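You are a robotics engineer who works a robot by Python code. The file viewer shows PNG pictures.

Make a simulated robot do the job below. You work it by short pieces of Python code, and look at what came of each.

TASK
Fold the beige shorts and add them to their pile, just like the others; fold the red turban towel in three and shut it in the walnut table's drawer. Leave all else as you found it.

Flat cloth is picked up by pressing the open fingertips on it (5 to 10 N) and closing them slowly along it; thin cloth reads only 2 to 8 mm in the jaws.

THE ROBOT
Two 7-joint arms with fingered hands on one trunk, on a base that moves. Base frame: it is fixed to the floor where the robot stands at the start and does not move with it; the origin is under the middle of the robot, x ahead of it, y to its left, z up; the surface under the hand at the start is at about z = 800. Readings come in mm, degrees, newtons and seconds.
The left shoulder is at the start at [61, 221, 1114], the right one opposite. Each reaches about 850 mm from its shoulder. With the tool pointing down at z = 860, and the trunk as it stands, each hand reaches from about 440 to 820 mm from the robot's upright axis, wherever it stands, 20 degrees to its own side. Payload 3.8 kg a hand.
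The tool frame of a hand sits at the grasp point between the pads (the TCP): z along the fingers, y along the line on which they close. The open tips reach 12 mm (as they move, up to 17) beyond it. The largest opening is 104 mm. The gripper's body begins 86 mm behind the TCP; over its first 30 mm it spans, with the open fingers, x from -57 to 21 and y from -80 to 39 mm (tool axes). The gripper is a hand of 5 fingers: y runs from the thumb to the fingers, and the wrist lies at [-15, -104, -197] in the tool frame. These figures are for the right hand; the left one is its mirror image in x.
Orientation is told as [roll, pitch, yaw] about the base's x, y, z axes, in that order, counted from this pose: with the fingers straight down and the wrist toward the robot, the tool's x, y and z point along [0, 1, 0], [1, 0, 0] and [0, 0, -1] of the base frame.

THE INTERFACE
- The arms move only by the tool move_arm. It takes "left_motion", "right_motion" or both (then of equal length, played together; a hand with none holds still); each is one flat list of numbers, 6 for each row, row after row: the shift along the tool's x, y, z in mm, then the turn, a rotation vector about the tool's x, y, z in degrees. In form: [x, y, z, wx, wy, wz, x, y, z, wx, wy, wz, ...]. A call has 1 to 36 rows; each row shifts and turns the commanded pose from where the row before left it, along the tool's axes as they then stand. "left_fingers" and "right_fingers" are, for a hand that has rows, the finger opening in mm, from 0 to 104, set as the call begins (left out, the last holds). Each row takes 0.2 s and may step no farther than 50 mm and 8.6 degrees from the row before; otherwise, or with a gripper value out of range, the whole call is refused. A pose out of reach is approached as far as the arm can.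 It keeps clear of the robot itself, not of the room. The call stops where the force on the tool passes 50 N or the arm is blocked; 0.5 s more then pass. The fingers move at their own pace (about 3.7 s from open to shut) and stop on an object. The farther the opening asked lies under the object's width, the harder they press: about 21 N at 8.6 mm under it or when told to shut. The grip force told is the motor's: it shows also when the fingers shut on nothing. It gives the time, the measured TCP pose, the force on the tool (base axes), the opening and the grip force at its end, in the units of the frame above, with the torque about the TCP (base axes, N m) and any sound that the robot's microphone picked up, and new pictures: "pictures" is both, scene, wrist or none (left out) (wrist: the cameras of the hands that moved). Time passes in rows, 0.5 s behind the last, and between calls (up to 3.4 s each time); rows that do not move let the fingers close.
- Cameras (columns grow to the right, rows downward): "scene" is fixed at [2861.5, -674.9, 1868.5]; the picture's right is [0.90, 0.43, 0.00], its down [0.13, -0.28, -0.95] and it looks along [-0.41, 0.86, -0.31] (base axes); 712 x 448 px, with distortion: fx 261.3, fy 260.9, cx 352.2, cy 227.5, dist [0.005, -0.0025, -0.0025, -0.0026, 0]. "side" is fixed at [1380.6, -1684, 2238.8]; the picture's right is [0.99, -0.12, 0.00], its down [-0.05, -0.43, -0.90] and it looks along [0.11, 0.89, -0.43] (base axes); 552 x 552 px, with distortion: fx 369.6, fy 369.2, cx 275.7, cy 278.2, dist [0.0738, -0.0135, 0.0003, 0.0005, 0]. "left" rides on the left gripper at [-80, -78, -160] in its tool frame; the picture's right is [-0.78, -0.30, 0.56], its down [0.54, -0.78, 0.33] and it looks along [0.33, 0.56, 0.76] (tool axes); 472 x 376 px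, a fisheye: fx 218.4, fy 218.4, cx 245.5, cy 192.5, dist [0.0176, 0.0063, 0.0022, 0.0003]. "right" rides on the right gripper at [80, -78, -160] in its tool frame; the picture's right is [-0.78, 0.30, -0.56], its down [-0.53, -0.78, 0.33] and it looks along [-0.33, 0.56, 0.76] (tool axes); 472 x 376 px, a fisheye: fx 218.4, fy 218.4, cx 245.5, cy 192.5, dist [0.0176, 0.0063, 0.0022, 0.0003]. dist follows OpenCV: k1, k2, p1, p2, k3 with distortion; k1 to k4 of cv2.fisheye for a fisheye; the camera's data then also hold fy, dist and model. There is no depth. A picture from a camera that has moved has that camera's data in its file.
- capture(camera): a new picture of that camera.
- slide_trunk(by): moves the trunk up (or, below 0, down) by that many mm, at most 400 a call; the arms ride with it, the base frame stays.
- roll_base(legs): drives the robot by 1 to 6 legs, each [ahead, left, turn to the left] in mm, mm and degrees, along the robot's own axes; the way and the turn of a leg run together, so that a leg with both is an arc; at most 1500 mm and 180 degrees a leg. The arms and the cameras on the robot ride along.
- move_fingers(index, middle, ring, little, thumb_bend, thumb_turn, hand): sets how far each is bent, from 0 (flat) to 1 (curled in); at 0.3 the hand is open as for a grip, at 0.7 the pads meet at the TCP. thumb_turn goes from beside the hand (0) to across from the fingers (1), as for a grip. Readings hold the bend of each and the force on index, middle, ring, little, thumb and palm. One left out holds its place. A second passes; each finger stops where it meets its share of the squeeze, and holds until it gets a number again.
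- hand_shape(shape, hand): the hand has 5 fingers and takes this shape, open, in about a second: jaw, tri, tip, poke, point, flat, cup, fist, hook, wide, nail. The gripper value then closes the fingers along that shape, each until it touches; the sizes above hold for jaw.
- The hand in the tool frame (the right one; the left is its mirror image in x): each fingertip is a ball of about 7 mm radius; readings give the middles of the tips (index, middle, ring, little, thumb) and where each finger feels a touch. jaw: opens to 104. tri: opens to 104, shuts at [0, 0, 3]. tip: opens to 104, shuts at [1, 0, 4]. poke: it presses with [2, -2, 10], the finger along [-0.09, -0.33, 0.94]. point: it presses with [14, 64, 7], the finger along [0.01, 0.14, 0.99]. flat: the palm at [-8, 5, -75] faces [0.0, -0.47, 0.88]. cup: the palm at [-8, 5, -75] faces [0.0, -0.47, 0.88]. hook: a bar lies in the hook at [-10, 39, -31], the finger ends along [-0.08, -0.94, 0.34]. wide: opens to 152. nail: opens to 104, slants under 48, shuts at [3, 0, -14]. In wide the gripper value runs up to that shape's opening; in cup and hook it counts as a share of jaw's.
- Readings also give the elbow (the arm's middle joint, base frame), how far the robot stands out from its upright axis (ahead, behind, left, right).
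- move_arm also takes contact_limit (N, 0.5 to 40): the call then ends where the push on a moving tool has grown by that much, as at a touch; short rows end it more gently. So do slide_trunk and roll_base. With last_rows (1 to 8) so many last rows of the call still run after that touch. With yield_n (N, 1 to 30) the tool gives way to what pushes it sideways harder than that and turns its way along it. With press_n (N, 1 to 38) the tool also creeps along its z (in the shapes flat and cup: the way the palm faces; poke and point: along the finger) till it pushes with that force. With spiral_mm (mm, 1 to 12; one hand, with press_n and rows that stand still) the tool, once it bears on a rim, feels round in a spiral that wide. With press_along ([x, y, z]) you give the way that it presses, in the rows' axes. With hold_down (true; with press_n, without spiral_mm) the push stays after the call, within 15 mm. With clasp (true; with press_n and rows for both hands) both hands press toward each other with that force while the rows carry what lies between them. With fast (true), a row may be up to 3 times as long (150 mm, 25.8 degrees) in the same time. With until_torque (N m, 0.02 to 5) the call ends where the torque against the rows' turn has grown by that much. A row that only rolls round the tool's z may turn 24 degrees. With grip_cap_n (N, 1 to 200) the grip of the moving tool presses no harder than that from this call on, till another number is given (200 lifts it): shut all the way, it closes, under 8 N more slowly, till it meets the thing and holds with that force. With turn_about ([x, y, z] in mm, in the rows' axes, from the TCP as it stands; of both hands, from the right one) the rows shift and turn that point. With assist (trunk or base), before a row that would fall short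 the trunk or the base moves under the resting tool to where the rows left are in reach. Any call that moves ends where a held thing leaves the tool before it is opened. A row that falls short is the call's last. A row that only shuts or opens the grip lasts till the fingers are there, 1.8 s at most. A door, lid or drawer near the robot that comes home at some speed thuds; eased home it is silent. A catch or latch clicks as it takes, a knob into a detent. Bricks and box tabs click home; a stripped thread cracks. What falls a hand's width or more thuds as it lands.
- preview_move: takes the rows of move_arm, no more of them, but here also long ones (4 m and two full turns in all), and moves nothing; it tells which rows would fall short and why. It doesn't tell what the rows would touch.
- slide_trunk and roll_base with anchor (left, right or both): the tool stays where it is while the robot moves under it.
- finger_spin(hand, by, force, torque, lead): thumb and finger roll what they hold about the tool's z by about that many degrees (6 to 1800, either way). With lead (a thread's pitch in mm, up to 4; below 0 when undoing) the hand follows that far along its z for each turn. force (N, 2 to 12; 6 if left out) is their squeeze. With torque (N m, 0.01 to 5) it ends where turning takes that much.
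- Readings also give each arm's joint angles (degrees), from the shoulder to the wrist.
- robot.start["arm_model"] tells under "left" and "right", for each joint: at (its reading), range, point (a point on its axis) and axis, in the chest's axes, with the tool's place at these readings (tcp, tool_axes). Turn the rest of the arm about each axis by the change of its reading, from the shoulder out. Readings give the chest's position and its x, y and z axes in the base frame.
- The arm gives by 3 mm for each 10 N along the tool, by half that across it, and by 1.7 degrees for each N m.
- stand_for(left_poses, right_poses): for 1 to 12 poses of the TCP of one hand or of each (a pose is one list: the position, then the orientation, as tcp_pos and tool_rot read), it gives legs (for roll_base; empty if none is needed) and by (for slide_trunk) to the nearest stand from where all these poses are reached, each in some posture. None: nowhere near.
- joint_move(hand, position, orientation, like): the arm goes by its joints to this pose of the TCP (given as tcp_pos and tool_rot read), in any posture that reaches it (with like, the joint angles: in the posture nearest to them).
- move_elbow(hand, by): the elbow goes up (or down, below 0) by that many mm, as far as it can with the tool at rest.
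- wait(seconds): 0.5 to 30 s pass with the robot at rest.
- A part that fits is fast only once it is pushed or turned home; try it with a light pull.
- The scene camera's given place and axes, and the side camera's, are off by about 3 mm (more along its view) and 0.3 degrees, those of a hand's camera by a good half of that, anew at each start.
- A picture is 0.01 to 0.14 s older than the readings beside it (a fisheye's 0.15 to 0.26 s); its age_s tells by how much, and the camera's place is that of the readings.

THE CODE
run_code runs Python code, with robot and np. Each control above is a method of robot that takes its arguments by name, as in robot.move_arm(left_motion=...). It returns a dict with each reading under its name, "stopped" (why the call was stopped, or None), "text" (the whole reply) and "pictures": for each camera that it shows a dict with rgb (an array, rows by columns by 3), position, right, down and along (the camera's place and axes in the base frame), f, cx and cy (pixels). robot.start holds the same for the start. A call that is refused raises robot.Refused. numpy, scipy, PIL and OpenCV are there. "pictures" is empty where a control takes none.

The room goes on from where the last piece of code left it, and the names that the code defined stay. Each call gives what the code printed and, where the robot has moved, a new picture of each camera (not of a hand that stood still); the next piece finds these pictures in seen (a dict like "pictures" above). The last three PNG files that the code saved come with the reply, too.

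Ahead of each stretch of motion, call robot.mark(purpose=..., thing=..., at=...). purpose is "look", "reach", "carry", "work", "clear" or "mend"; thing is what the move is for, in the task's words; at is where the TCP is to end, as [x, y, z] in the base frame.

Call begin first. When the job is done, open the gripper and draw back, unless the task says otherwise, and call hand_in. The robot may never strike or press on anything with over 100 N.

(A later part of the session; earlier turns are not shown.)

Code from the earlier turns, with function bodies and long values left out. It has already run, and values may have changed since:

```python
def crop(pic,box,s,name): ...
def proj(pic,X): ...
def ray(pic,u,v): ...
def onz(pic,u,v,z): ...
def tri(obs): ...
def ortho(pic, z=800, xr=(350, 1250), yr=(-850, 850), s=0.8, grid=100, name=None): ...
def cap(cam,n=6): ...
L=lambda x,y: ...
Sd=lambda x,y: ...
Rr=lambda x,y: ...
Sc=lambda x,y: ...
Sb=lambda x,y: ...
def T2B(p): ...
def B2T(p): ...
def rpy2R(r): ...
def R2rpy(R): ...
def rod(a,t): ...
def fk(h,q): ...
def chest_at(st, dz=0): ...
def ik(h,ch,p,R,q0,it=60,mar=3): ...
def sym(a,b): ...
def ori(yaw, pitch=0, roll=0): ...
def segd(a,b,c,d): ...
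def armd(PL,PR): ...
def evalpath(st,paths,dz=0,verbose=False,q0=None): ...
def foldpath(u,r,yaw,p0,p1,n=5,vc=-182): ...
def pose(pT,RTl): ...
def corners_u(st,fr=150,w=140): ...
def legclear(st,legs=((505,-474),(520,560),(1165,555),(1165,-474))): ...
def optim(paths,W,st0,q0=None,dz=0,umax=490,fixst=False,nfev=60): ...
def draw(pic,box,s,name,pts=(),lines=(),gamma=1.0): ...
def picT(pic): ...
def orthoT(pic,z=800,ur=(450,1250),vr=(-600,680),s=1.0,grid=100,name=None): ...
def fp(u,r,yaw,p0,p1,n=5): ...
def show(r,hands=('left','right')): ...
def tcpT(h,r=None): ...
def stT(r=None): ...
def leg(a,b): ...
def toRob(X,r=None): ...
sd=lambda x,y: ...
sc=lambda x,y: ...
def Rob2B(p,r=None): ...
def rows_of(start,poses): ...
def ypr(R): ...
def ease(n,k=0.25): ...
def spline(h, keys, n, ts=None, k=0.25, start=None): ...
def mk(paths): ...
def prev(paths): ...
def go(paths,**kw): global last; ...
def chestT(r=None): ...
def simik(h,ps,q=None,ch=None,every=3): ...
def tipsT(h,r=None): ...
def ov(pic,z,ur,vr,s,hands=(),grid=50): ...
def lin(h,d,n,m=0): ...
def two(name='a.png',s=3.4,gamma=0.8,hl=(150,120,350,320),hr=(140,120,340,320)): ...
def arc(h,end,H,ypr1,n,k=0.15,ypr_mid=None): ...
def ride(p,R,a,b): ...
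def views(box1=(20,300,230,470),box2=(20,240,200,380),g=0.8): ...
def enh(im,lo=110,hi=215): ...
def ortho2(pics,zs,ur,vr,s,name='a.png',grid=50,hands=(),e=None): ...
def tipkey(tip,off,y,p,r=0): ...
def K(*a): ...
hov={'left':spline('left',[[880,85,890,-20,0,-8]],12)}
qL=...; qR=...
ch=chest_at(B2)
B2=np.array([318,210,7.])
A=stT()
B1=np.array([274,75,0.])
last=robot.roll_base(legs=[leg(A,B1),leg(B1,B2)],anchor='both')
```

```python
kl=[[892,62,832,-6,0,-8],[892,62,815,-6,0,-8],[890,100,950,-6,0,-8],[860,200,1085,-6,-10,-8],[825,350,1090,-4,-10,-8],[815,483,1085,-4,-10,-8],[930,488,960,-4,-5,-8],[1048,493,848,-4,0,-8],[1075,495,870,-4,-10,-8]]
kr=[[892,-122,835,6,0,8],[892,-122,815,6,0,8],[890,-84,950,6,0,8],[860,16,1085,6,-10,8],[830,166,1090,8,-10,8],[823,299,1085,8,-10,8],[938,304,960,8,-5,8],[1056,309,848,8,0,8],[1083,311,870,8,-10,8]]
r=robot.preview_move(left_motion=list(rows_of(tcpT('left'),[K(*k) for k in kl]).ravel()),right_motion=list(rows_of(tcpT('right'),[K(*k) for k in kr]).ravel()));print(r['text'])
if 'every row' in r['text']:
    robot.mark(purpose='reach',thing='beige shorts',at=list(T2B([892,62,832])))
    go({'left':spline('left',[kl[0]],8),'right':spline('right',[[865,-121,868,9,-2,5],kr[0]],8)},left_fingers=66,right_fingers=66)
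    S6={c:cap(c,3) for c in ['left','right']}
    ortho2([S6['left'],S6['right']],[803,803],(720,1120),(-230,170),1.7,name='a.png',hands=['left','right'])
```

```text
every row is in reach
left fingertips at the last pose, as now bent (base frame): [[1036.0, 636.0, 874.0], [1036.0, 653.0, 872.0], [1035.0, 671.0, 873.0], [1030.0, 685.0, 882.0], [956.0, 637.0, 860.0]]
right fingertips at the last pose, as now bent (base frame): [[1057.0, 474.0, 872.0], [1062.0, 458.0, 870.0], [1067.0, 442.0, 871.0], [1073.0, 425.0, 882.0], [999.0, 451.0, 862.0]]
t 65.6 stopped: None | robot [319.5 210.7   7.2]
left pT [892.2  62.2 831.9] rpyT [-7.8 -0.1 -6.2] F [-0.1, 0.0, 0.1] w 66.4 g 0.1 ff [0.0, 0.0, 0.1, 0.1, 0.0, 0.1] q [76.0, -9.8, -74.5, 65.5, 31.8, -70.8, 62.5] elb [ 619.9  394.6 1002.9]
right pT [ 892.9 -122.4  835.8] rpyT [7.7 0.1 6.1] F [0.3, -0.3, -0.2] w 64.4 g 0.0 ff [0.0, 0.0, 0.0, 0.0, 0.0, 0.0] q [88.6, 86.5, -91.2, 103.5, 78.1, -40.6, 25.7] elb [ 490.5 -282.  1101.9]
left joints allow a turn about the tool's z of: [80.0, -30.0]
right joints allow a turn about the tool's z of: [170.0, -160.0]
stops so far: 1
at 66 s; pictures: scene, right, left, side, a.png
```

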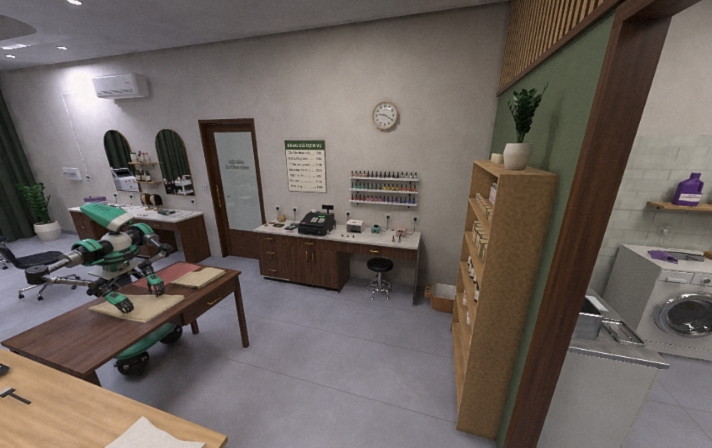

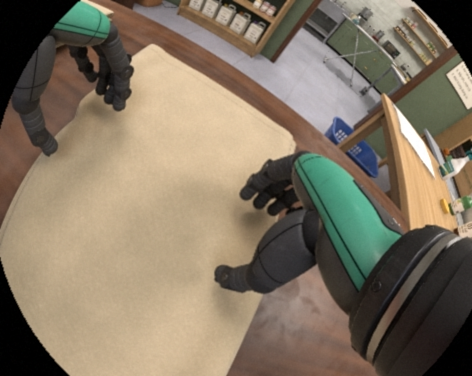

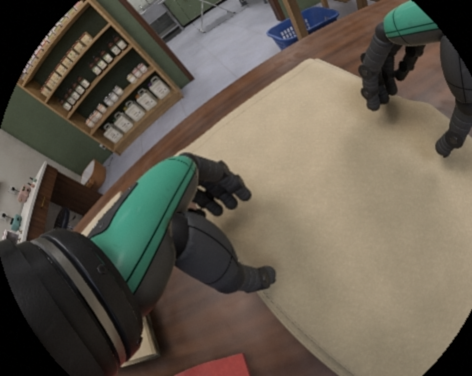

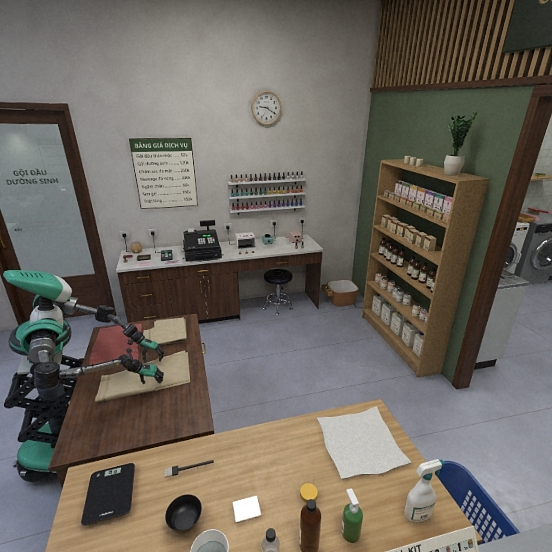

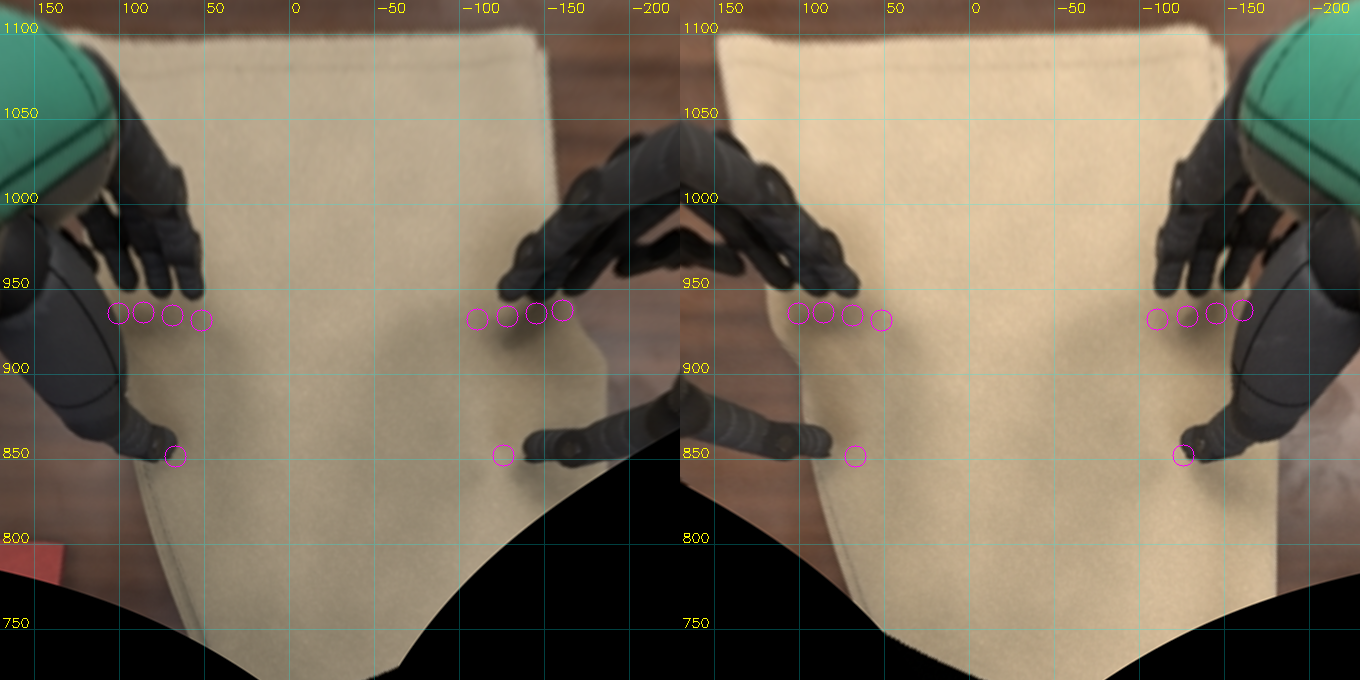

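```python
robot.mark(purpose='reach',thing='beige shorts',at=list(T2B([892,62,812])))
go({'left':lin('left',[0,1,-10],3,6),'right':lin('right',[-1,-3,-10],3,6)},press_n=8)
for h in ('left','right'):print(tipsT(h))
ok=all(last[h+'_ft_force'][2]>5 for h in ('left','right'))
if ok:
    last=robot.move_arm(left_motion=[0]*6*14,right_motion=[0]*6*14,left_fingers=0,right_fingers=0,press_n=8);show(last)
    for h in ('left','right'):print(tipsT(h))
    two('c.png',hl=(150,20,472,342),hr=(20,20,342,342),s=2.1)
    views((60,320,210,430),(60,270,200,350));
```

```text
t 68.0 stopped: None | robot [319.5 210.7   7.2]
left pT [892.1  61.1 811.8] rpyT [-7.9 -0.7 -6.1] F [0.0, 1.7, 9.0] w 65.9 g 0.0 ff [0.1, 0.1, 0.0, 0.0, 0.1, 0.1] q [74.1, -10.2, -75.6, 63.8, 29.8, -68.2, 63.1] elb [615.6 391.9 994. ]
right pT [ 891.9 -122.2  812.9] rpyT [ 7.7 -0.5  6. ] F [0.6, -0.9, 7.6] w 63.8 g 3.8 ff [0.0, 0.1, 0.1, 0.0, 0.0, 0.1] q [85.9, 85.5, -92.3, 102.3, 76.2, -36.5, 26.9] elb [ 494.8 -280.6 1098. ]
left joints allow a turn about the tool's z of: [80.0, -30.0]
right joints allow a turn about the tool's z of: [170.0, -140.0]
stops so far: 1
[[931.3  50.5 808.8]
 [933.1  67.2 806.6]
 [936.1  84.5 808.7]
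 [935.6  99.1 817.9]
 [851.4  65.5 807.4]]
[[ 927.8 -112.4  810.2]
 [ 931.5 -128.3  808.6]
 [ 929.7 -145.2  809.3]
 [ 932.2 -161.2  818.7]
 [ 853.1 -125.6  810.1]]
t 74.3 stopped: None | robot [319.5 210.7   7.2]
left pT [892.   59.5 813.3] rpyT [-8.2 -0.3 -6.3] F [1.9, -2.6, 8.7] w 0.0 g 21.6 ff [0.0, 0.0, 0.1, 0.0, 0.0, 0.1] q [74.1, -10.3, -75.2, 63.7, 30.2, -68.3, 62.7] elb [615.4 391.3 994. ]
right pT [ 892.4 -120.   814.4] rpyT [ 8.  -0.5  6.3] F [2.3, 2.5, 8.4] w 2.2 g 20.9 ff [0.1, 0.0, 0.0, 0.0, 0.0, 0.0] q [86.0, 85.5, -92.1, 102.4, 76.6, -36.6, 26.6] elb [ 494.8 -280.6 1098. ]
left joints allow a turn about the tool's z of: [80.0, -30.0]
right joints allow a turn about the tool's z of: [170.0, -140.0]
stops so far: 1
[[893.3  52.6 810.8]
 [897.   70.8 807.1]
 [895.2  87.3 808.8]
 [937.1  98.6 818.6]
 [877.1  58.8 811. ]]
[[ 902.9 -111.9  809.5]
 [ 900.3 -129.7  808.8]
 [ 898.8 -147.6  809.6]
 [ 900.  -163.4  820.3]
 [ 888.2 -117.5  814.2]]
at 74 s; pictures: scene, right, left, side, c.png, a.png, b.png
```

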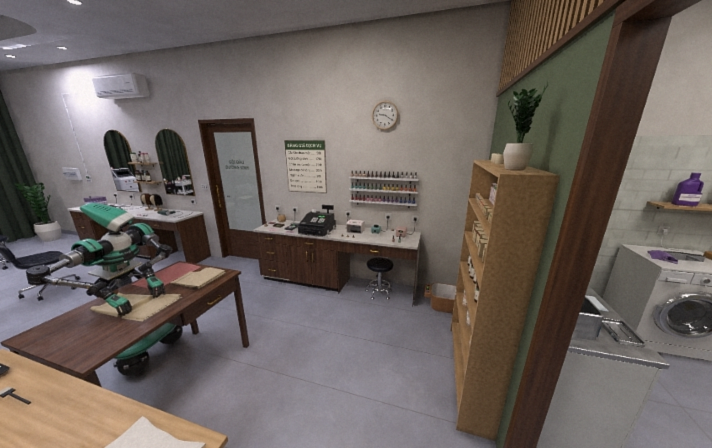

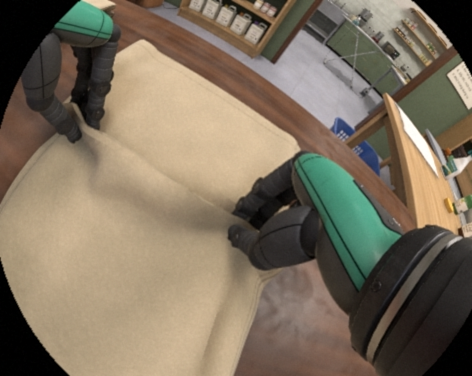

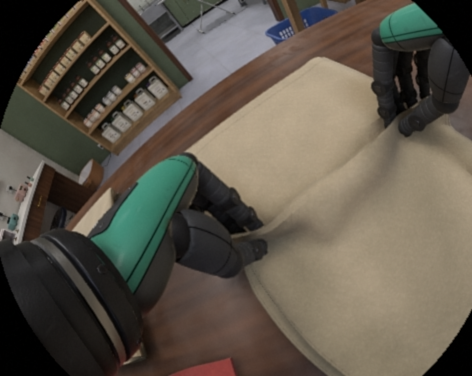

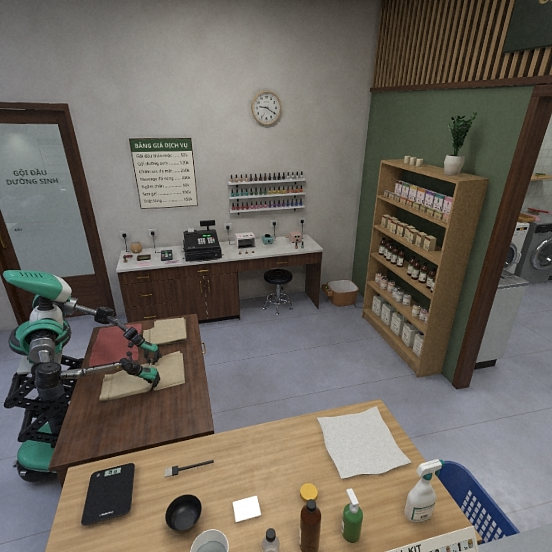

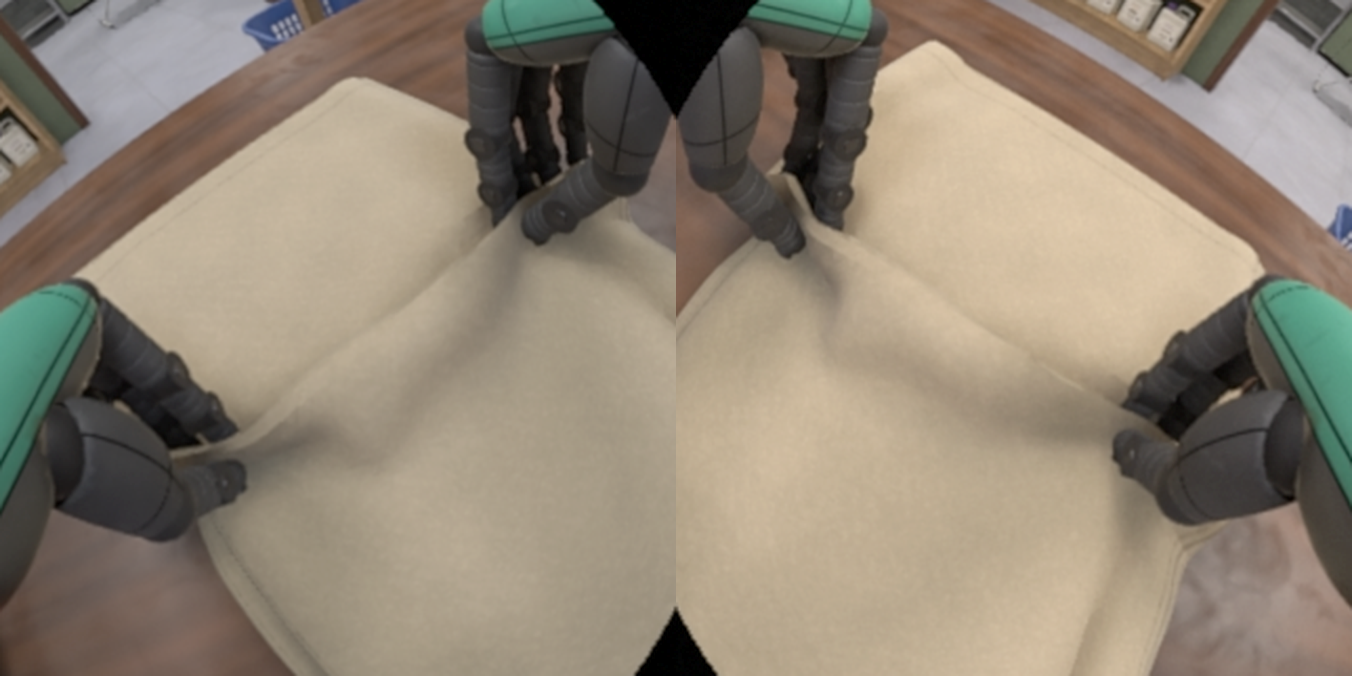

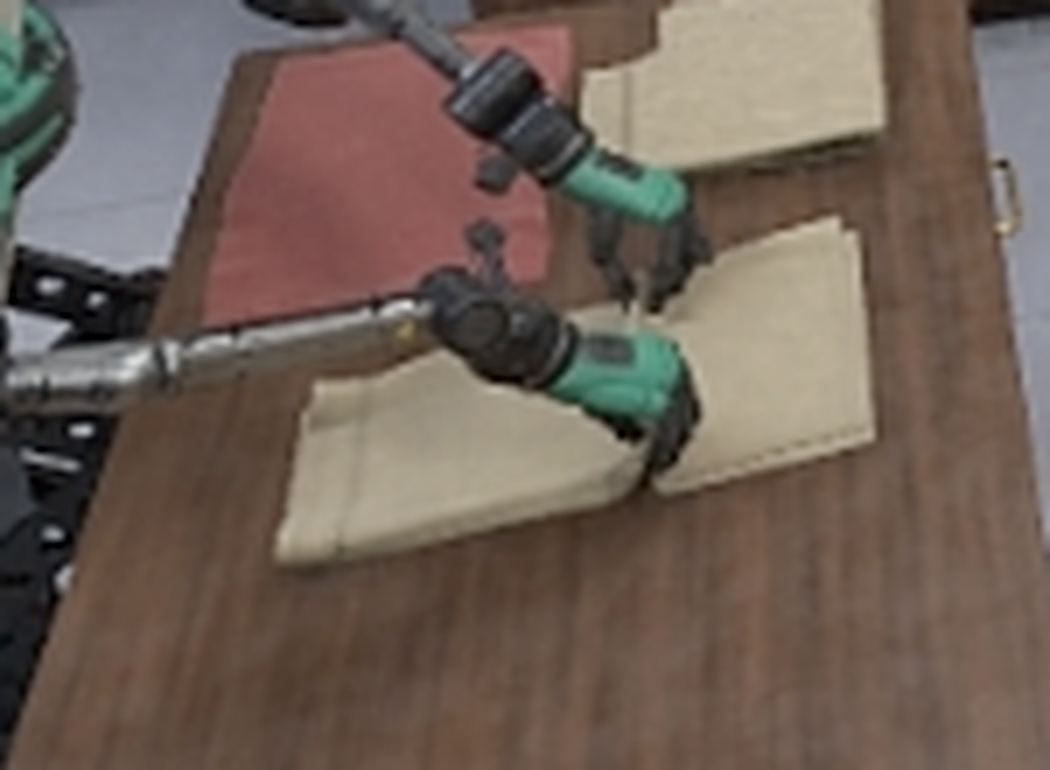

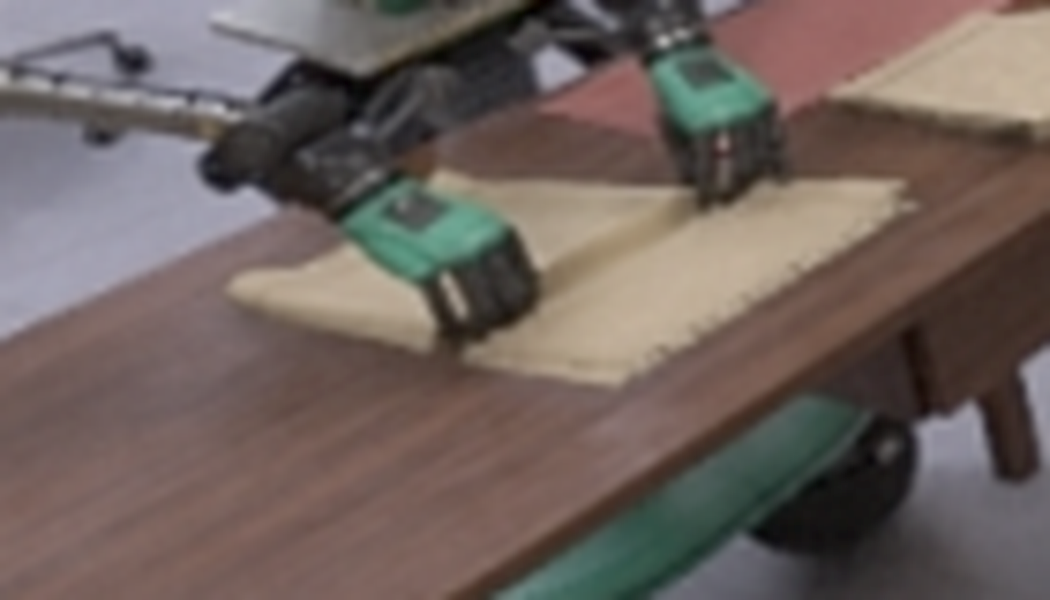

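```python
robot.mark(purpose='carry',thing='beige shorts',at=list(T2B([888,62,915])))
go({'left':spline('left',[[888,62,917,-6,0,-8]],9),'right':spline('right',[[888,-122,917,6,0,8]],9)})
two('c.png',hl=(150,50,472,372),hr=(20,50,342,372),s=2.1)
views((60,320,210,430),(60,270,200,350));
```

```text
t 76.6 stopped: None | robot [319.5 210.7   7.2]
left pT [888.2  62.4 911.8] rpyT [-7.8  0.3 -5.6] F [0.2, -2.0, -1.1] w 0.0 g 20.6 ff [0.0, 0.0, 0.0, 0.1, 0.0, 0.0] q [96.8, -7.2, -86.6, 69.1, 54.4, -70.5, 70.6] elb [ 643.2  409.5 1095. ]
right pT [ 887.4 -124.3  911.3] rpyT [8.  0.5 6. ] F [-0.4, 2.2, -0.8] w 0.0 g 21.0 ff [0.0, 0.0, 0.0, 0.0, 0.0, 0.0] q [93.6, 89.2, -84.0, 106.2, 83.7, -52.4, 23.1] elb [ 478.9 -285.2 1111. ]
left joints allow a turn about the tool's z of: [90.0, -30.0]
right joints allow a turn about the tool's z of: [170.0, -130.0]
stops so far: 1
at 78 s; pictures: scene, right, left, side, c.png, a.png, b.png
```

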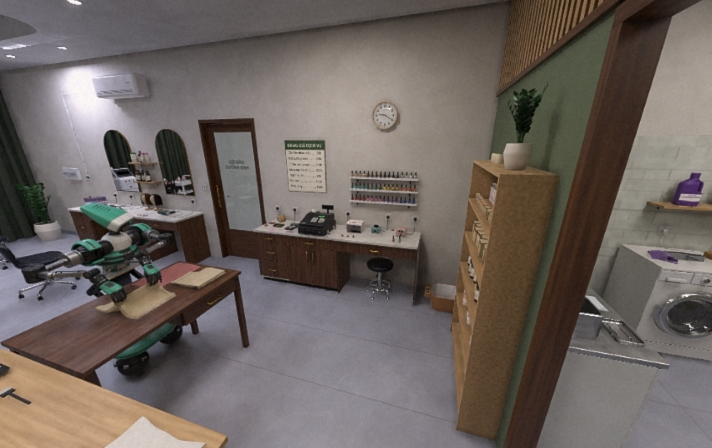

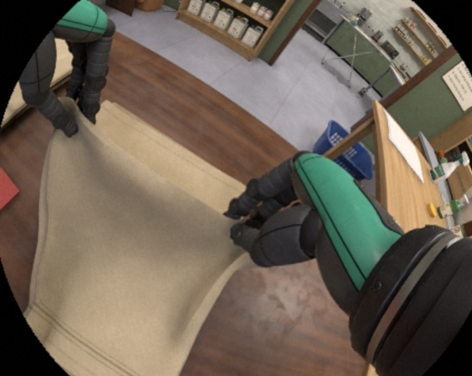

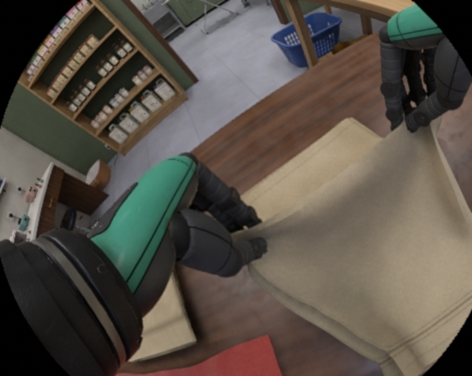

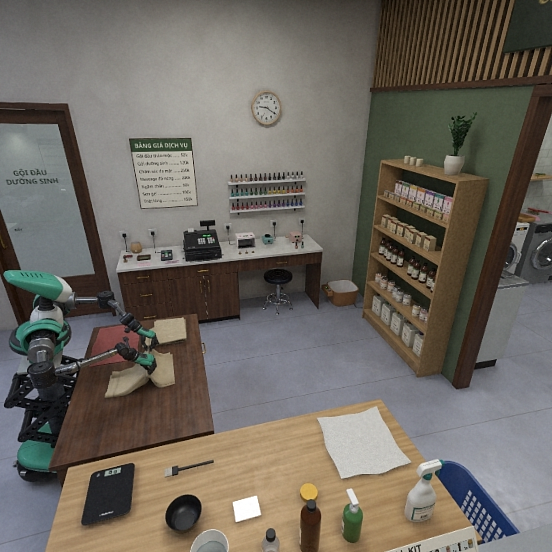

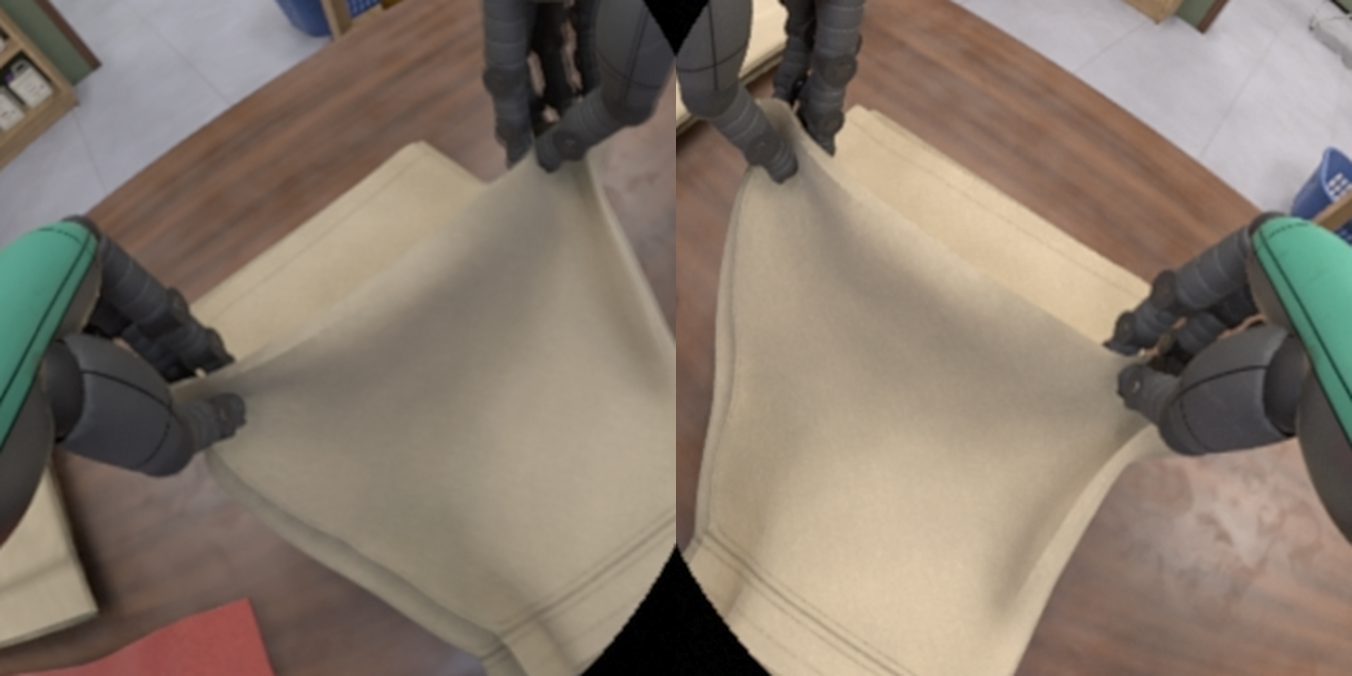

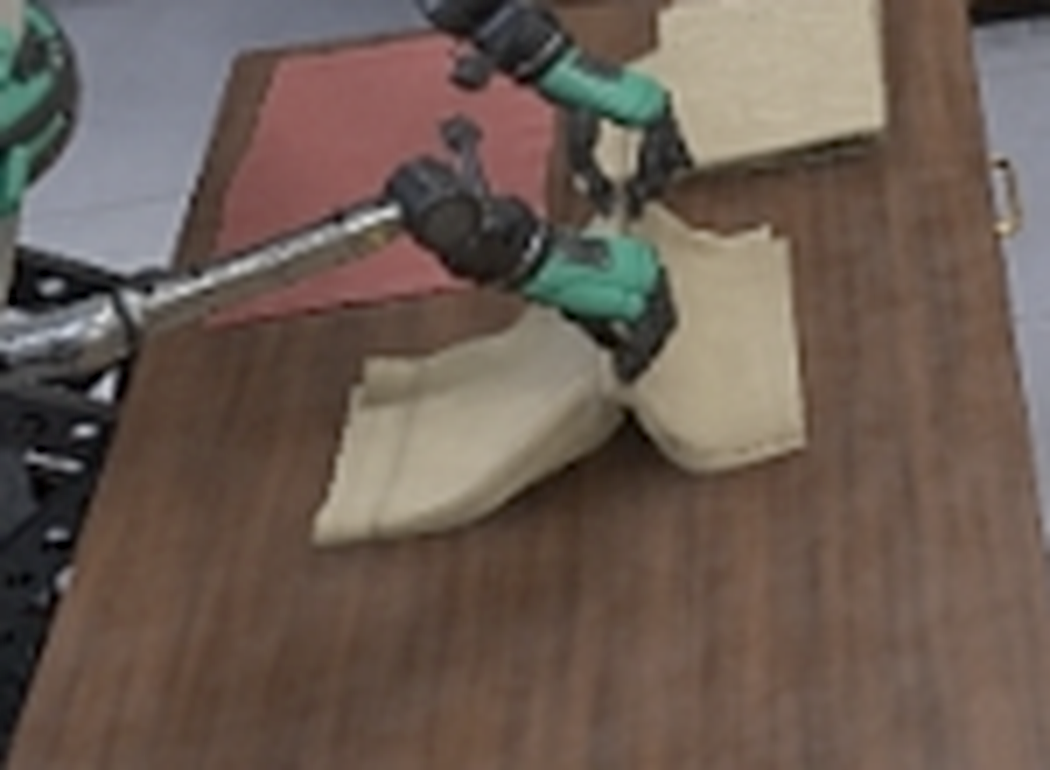

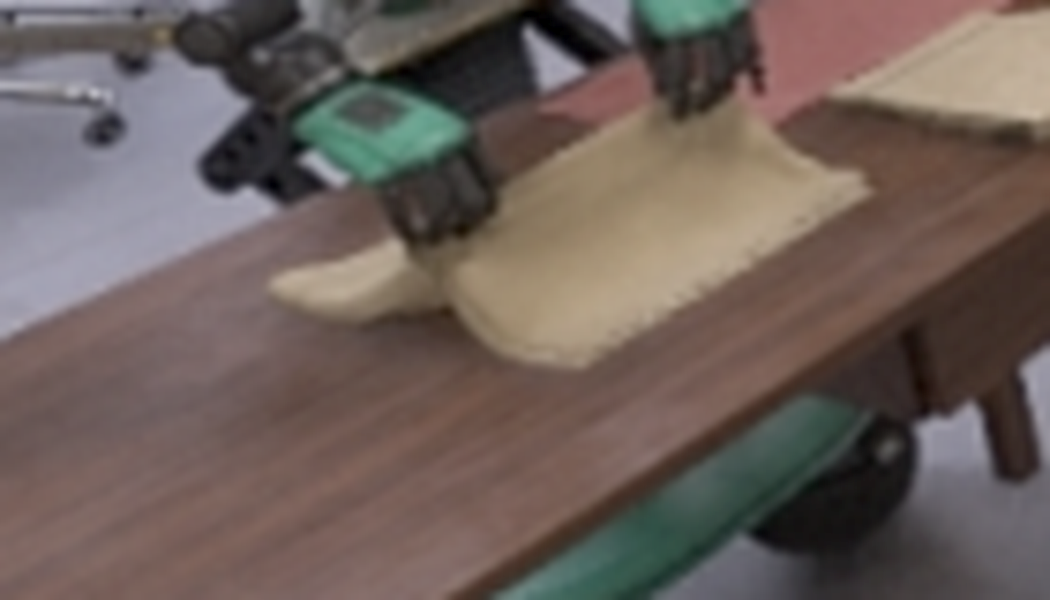

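```python
robot.mark(purpose='carry',thing='beige shorts',at=list(T2B([812,483,1092])))
ts=[0.25,0.45,0.72,1]
pp={'left':spline('left',[[882,75,1035,-6,-2,-8],[868,160,1092,-6,-4,-8],[838,330,1095,-5,-4,-8],[812,483,1092,-3.5,-4,-8]],32,ts),
    'right':spline('right',[[882,-108,1035,6,-2,8],[870,-23,1092,6,-4,8],[843,147,1095,7,-4,8],[820,300,1092,8.5,-4,8]],32,ts)}
r=prev(pp)
if 'every row' in r['text']:
    go(pp);s,t=views((60,260,210,390),(110,220,250,320))
    two('c.png',hl=(100,0,472,372),hr=(0,0,372,372),s=1.8)
```

```text
every row is in reach
left fingertips at the last pose, as now bent (base frame): [[743.0, 586.0, 1089.0], [741.0, 604.0, 1086.0], [736.0, 620.0, 1087.0], [775.0, 640.0, 1101.0], [725.0, 589.0, 1088.0]]
right fingertips at the last pose, as now bent (base frame): [[776.0, 425.0, 1088.0], [782.0, 403.0, 1085.0], [780.0, 386.0, 1087.0], [786.0, 369.0, 1097.0], [771.0, 412.0, 1091.0]]
t 84.6 stopped: None | robot [319.5 210.7   7.2]
left pT [ 813.1  484.5 1091.9] rpyT [-8.  -4.  -3.8] F [0.2, -0.4, -1.1] w 0.0 g 20.4 ff [0.0, 0.1, 0.0, 0.1, 0.0, 0.0] q [104.8, 66.3, -67.0, 112.3, 83.9, -76.8, 38.5] elb [ 457.3  710.2 1136.9]
right pT [ 822.5  300.5 1091.2] rpyT [ 7.8 -3.8  8. ] F [0.1, 0.3, -1.1] w 0.0 g 20.8 ff [0.0, 0.1, 0.0, 0.0, 0.0, 0.1] q [114.4, 27.0, -77.4, 105.7, 68.6, -89.5, 79.1] elb [ 681.6  -72.6 1187.1]
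left joints allow a turn about the tool's z of: [120.0, -150.0]
right joints allow a turn about the tool's z of: [120.0, -160.0]
stops so far: 1
at 88 s; pictures: scene, right, left, side, a.png, b.png, c.png
```

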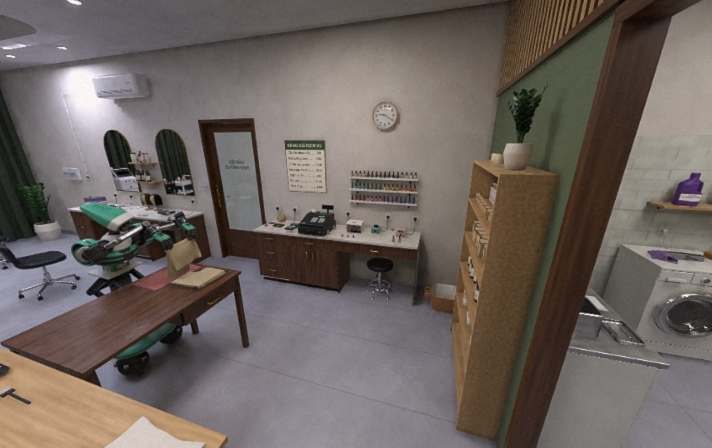

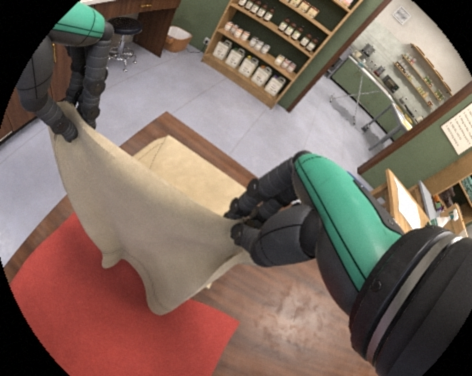

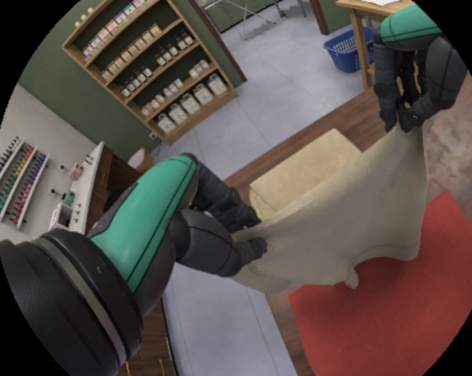

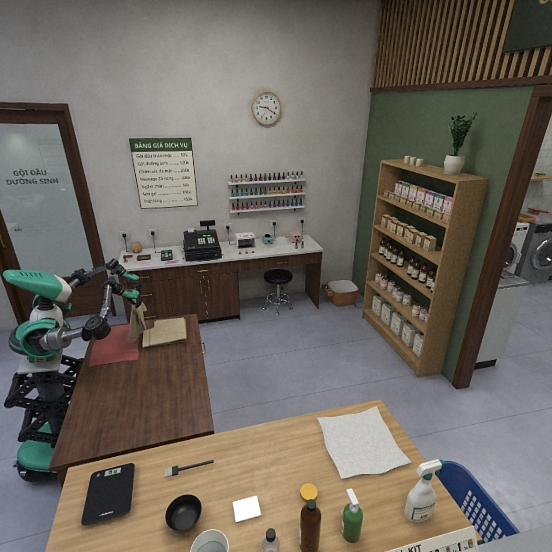

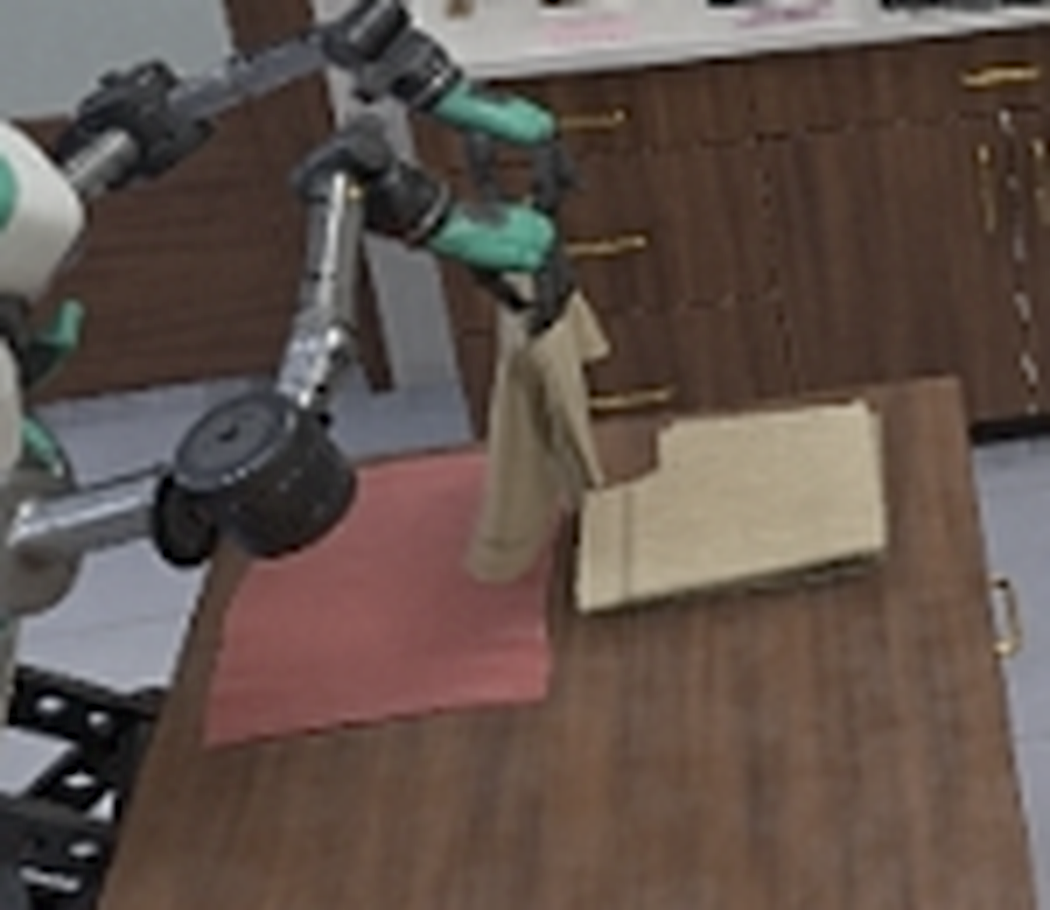

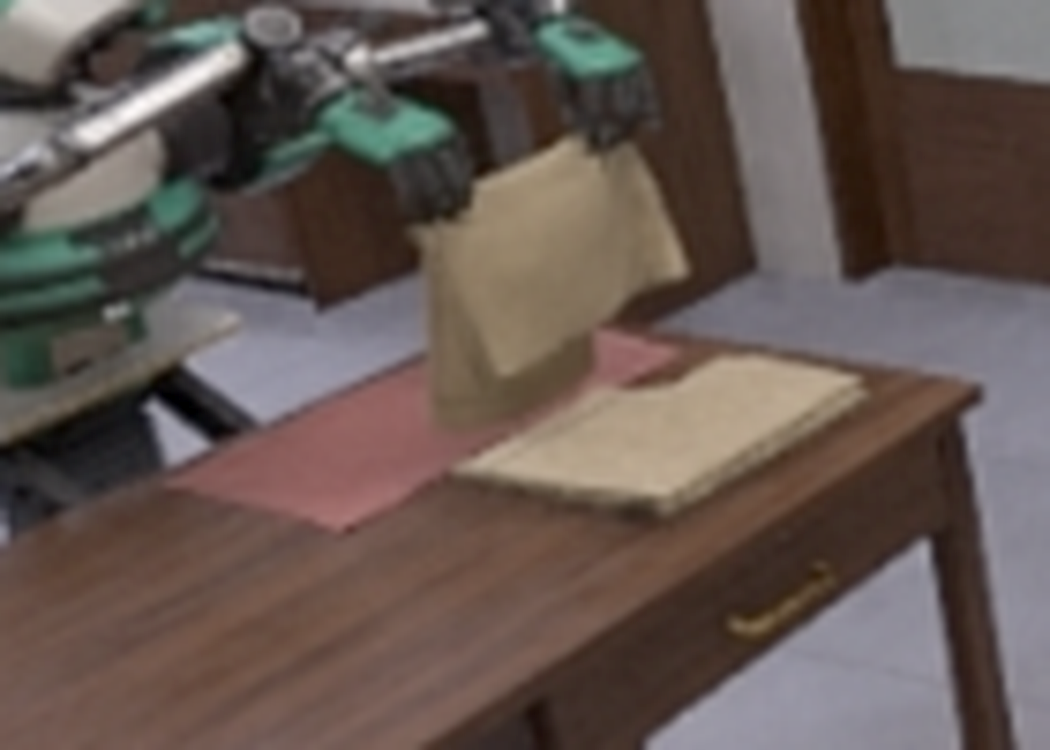

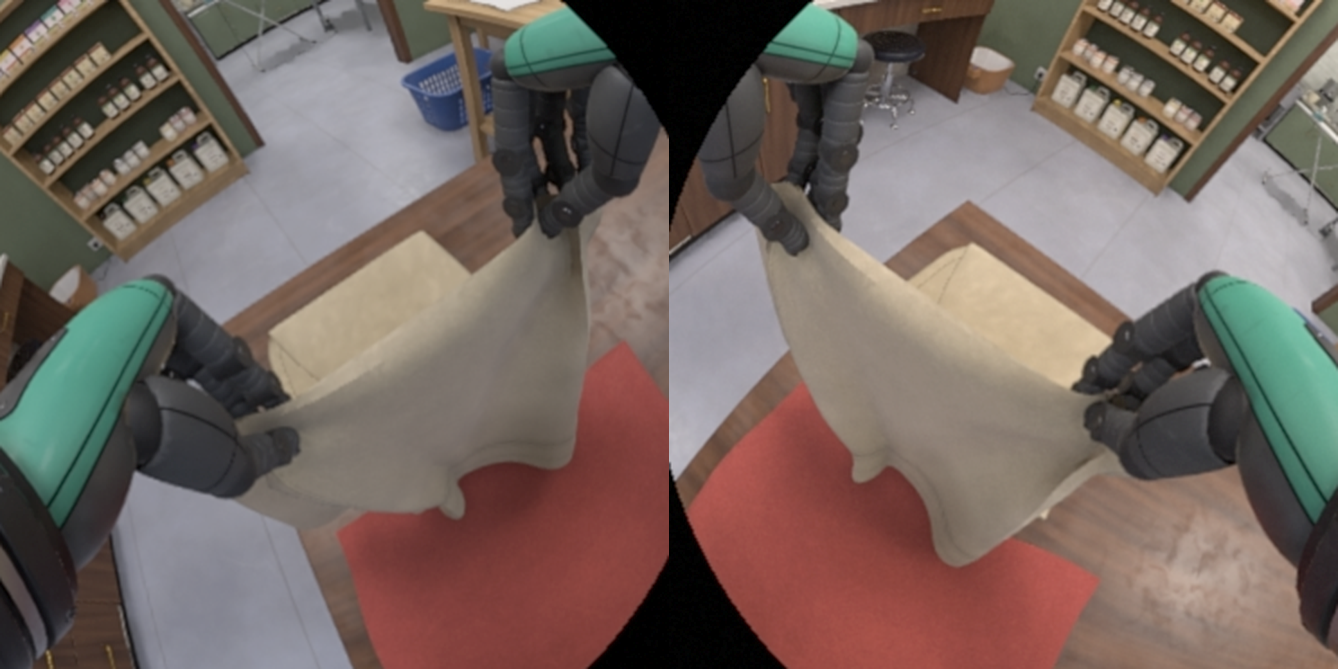

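```python
S7={c:cap(c,3) for c in ['left','right']}
sd=lambda x,y:(s,60+x/7-.5,260+y/7-.5);sc=lambda x,y:(t,110+x/7.5-.5,220+y/7.5-.5)
lf=lambda x,y:(S7['left'],100+x/1.8-.5,y/1.8-.5);rt=lambda x,y:(S7['right'],(x-669)/1.8-.5,y/1.8-.5)
for nm,o in [('waist bulge',[sd(495,580),sc(450,428)]),('waist bulge h',[lf(565,466),rt(955,566)]),('waist left h',[lf(456,518),rt(860,482)]),('waist mid h',[lf(500,462),rt(915,485)]),('hem R',[sd(604,485),sc(503,378),rt(1046,517)]),('hem L',[sd(610,350),sc(690,273)]),('pile farL',[lf(268,330),rt(972,243)]),('pile farR',[lf(421,231),sd(886,548),sc(662,497)])]:
    X,e=tri(o);print(nm,B2T(X),e)
```

```text
waist bulge [747.4 304.9 822.5] [array([0.2, 0.6]), array([ 0.1, -0.5])]
waist bulge h [731.5 290.5 785.7] [array([-0.1,  0.1]), array([0.1, 0.1])]
waist left h [749.1 426.6 802.1] [array([0.2, 0.6]), array([ 0.4, -0.4])]
waist mid h [768.6 369.7 891.6] [array([-0.9, -1.3]), array([-0.8,  1.4])]
hem R [839.8 280.2 910.4] [array([-2.3,  2.5]), array([-3.4, -0.5]), array([ -3. , -22.7])]
hem L [849.3 542.4 917.4] [array([0.1, 0.3]), array([ 0. , -0.3])]
pile farL [1081.7  516.1  837.8] [array([0.9, 0.9]), array([ 0.5, -1.1])]
pile farR [1094.   251.8  828.9] [array([-0.3,  0.2]), array([0.3, 0.4]), array([-0.2, -0.4])]
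at 88 s; pictures: none, as the robot has not moved
```

```python
base=[(846,300,1046,-3),(864,301,1003,-2),(925,303,978,-2),(995,307,940,-3),(1048,309,892,-4),(1079,311,850,-6)]
kr=[[u,v,z,8.5,p_,8] for u,v,z,p_ in base];kl=[[u-8,v+183,z,-3.5,p_,-7] for u,v,z,p_ in base]
d=np.linalg.norm(np.diff(np.array([tcpT('right')[0]]+[k[:3] for k in kr]),axis=0),axis=1);ts=np.cumsum(d)/d.sum()
pp={'left':spline('left',kl,28,ts,k=0.15),'right':spline('right',kr,28,ts,k=0.15)}
r=prev(pp);print(simik('left',pp['left'],every=0),simik('right',pp['right'],every=0))
if 'every row' in r['text']:
    robot.mark(purpose='carry',thing='beige shorts',at=list(T2B(kl[-1][:3])))
    go(pp);s,t=views((100,280,210,370),(140,235,250,305))
    S8={c:cap(c,3) for c in ['left','right']}
    ortho2([S8['left'],S8['right']],[832,832],(760,1160),(190,590),1.7,name='c.png',hands=['left','right'],e=2)
```

```text
every row is in reach
left fingertips at the last pose, as now bent (base frame): [[997.0, 633.0, 847.0], [995.0, 651.0, 845.0], [990.0, 666.0, 845.0], [1028.0, 686.0, 861.0], [979.0, 635.0, 846.0]]
right fingertips at the last pose, as now bent (base frame): [[1029.0, 473.0, 848.0], [1034.0, 452.0, 845.0], [1033.0, 434.0, 847.0], [1039.0, 418.0, 856.0], [1024.0, 460.0, 850.0]]
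(array([ 87.1,  18.1, -70.9,  31.5,  78. , -43.9,  -0.2]), np.float64(0.10699503118895329)) (array([ 90.5,  -1.4, -84.1,  29.4,  59.8, -44.4,  41.2]), np.float64(0.17527488623341733))
t 94.5 stopped: None | robot [319.5 210.7   7.2]
left pT [1070.   493.8  851.3] rpyT [-7. -6. -3.] F [-0.8, -1.0, 1.9] w 0.0 g 20.7 ff [0.0, 0.1, 0.0, 0.0, 0.1, 0.0] q [87.9, 19.0, -73.2, 33.1, 78.6, -43.8, 2.0] elb [ 620.5  542.1 1060.1]
right pT [1078.3  312.4  851.4] rpyT [ 8.2 -6.3  8.8] F [-0.8, 0.1, 1.8] w 0.0 g 21.2 ff [0.0, 0.1, 0.0, 0.1, 0.0, 0.1] q [90.9, -0.9, -84.8, 30.4, 60.3, -44.2, 41.6] elb [ 688.3   69.8 1068. ]
left joints allow a turn about the tool's z of: [0.0, -50.0]
right joints allow a turn about the tool's z of: [10.0, -20.0]
stops so far: 1
at 94 s; pictures: scene, right, left, side, a.png, b.png, c.png
```

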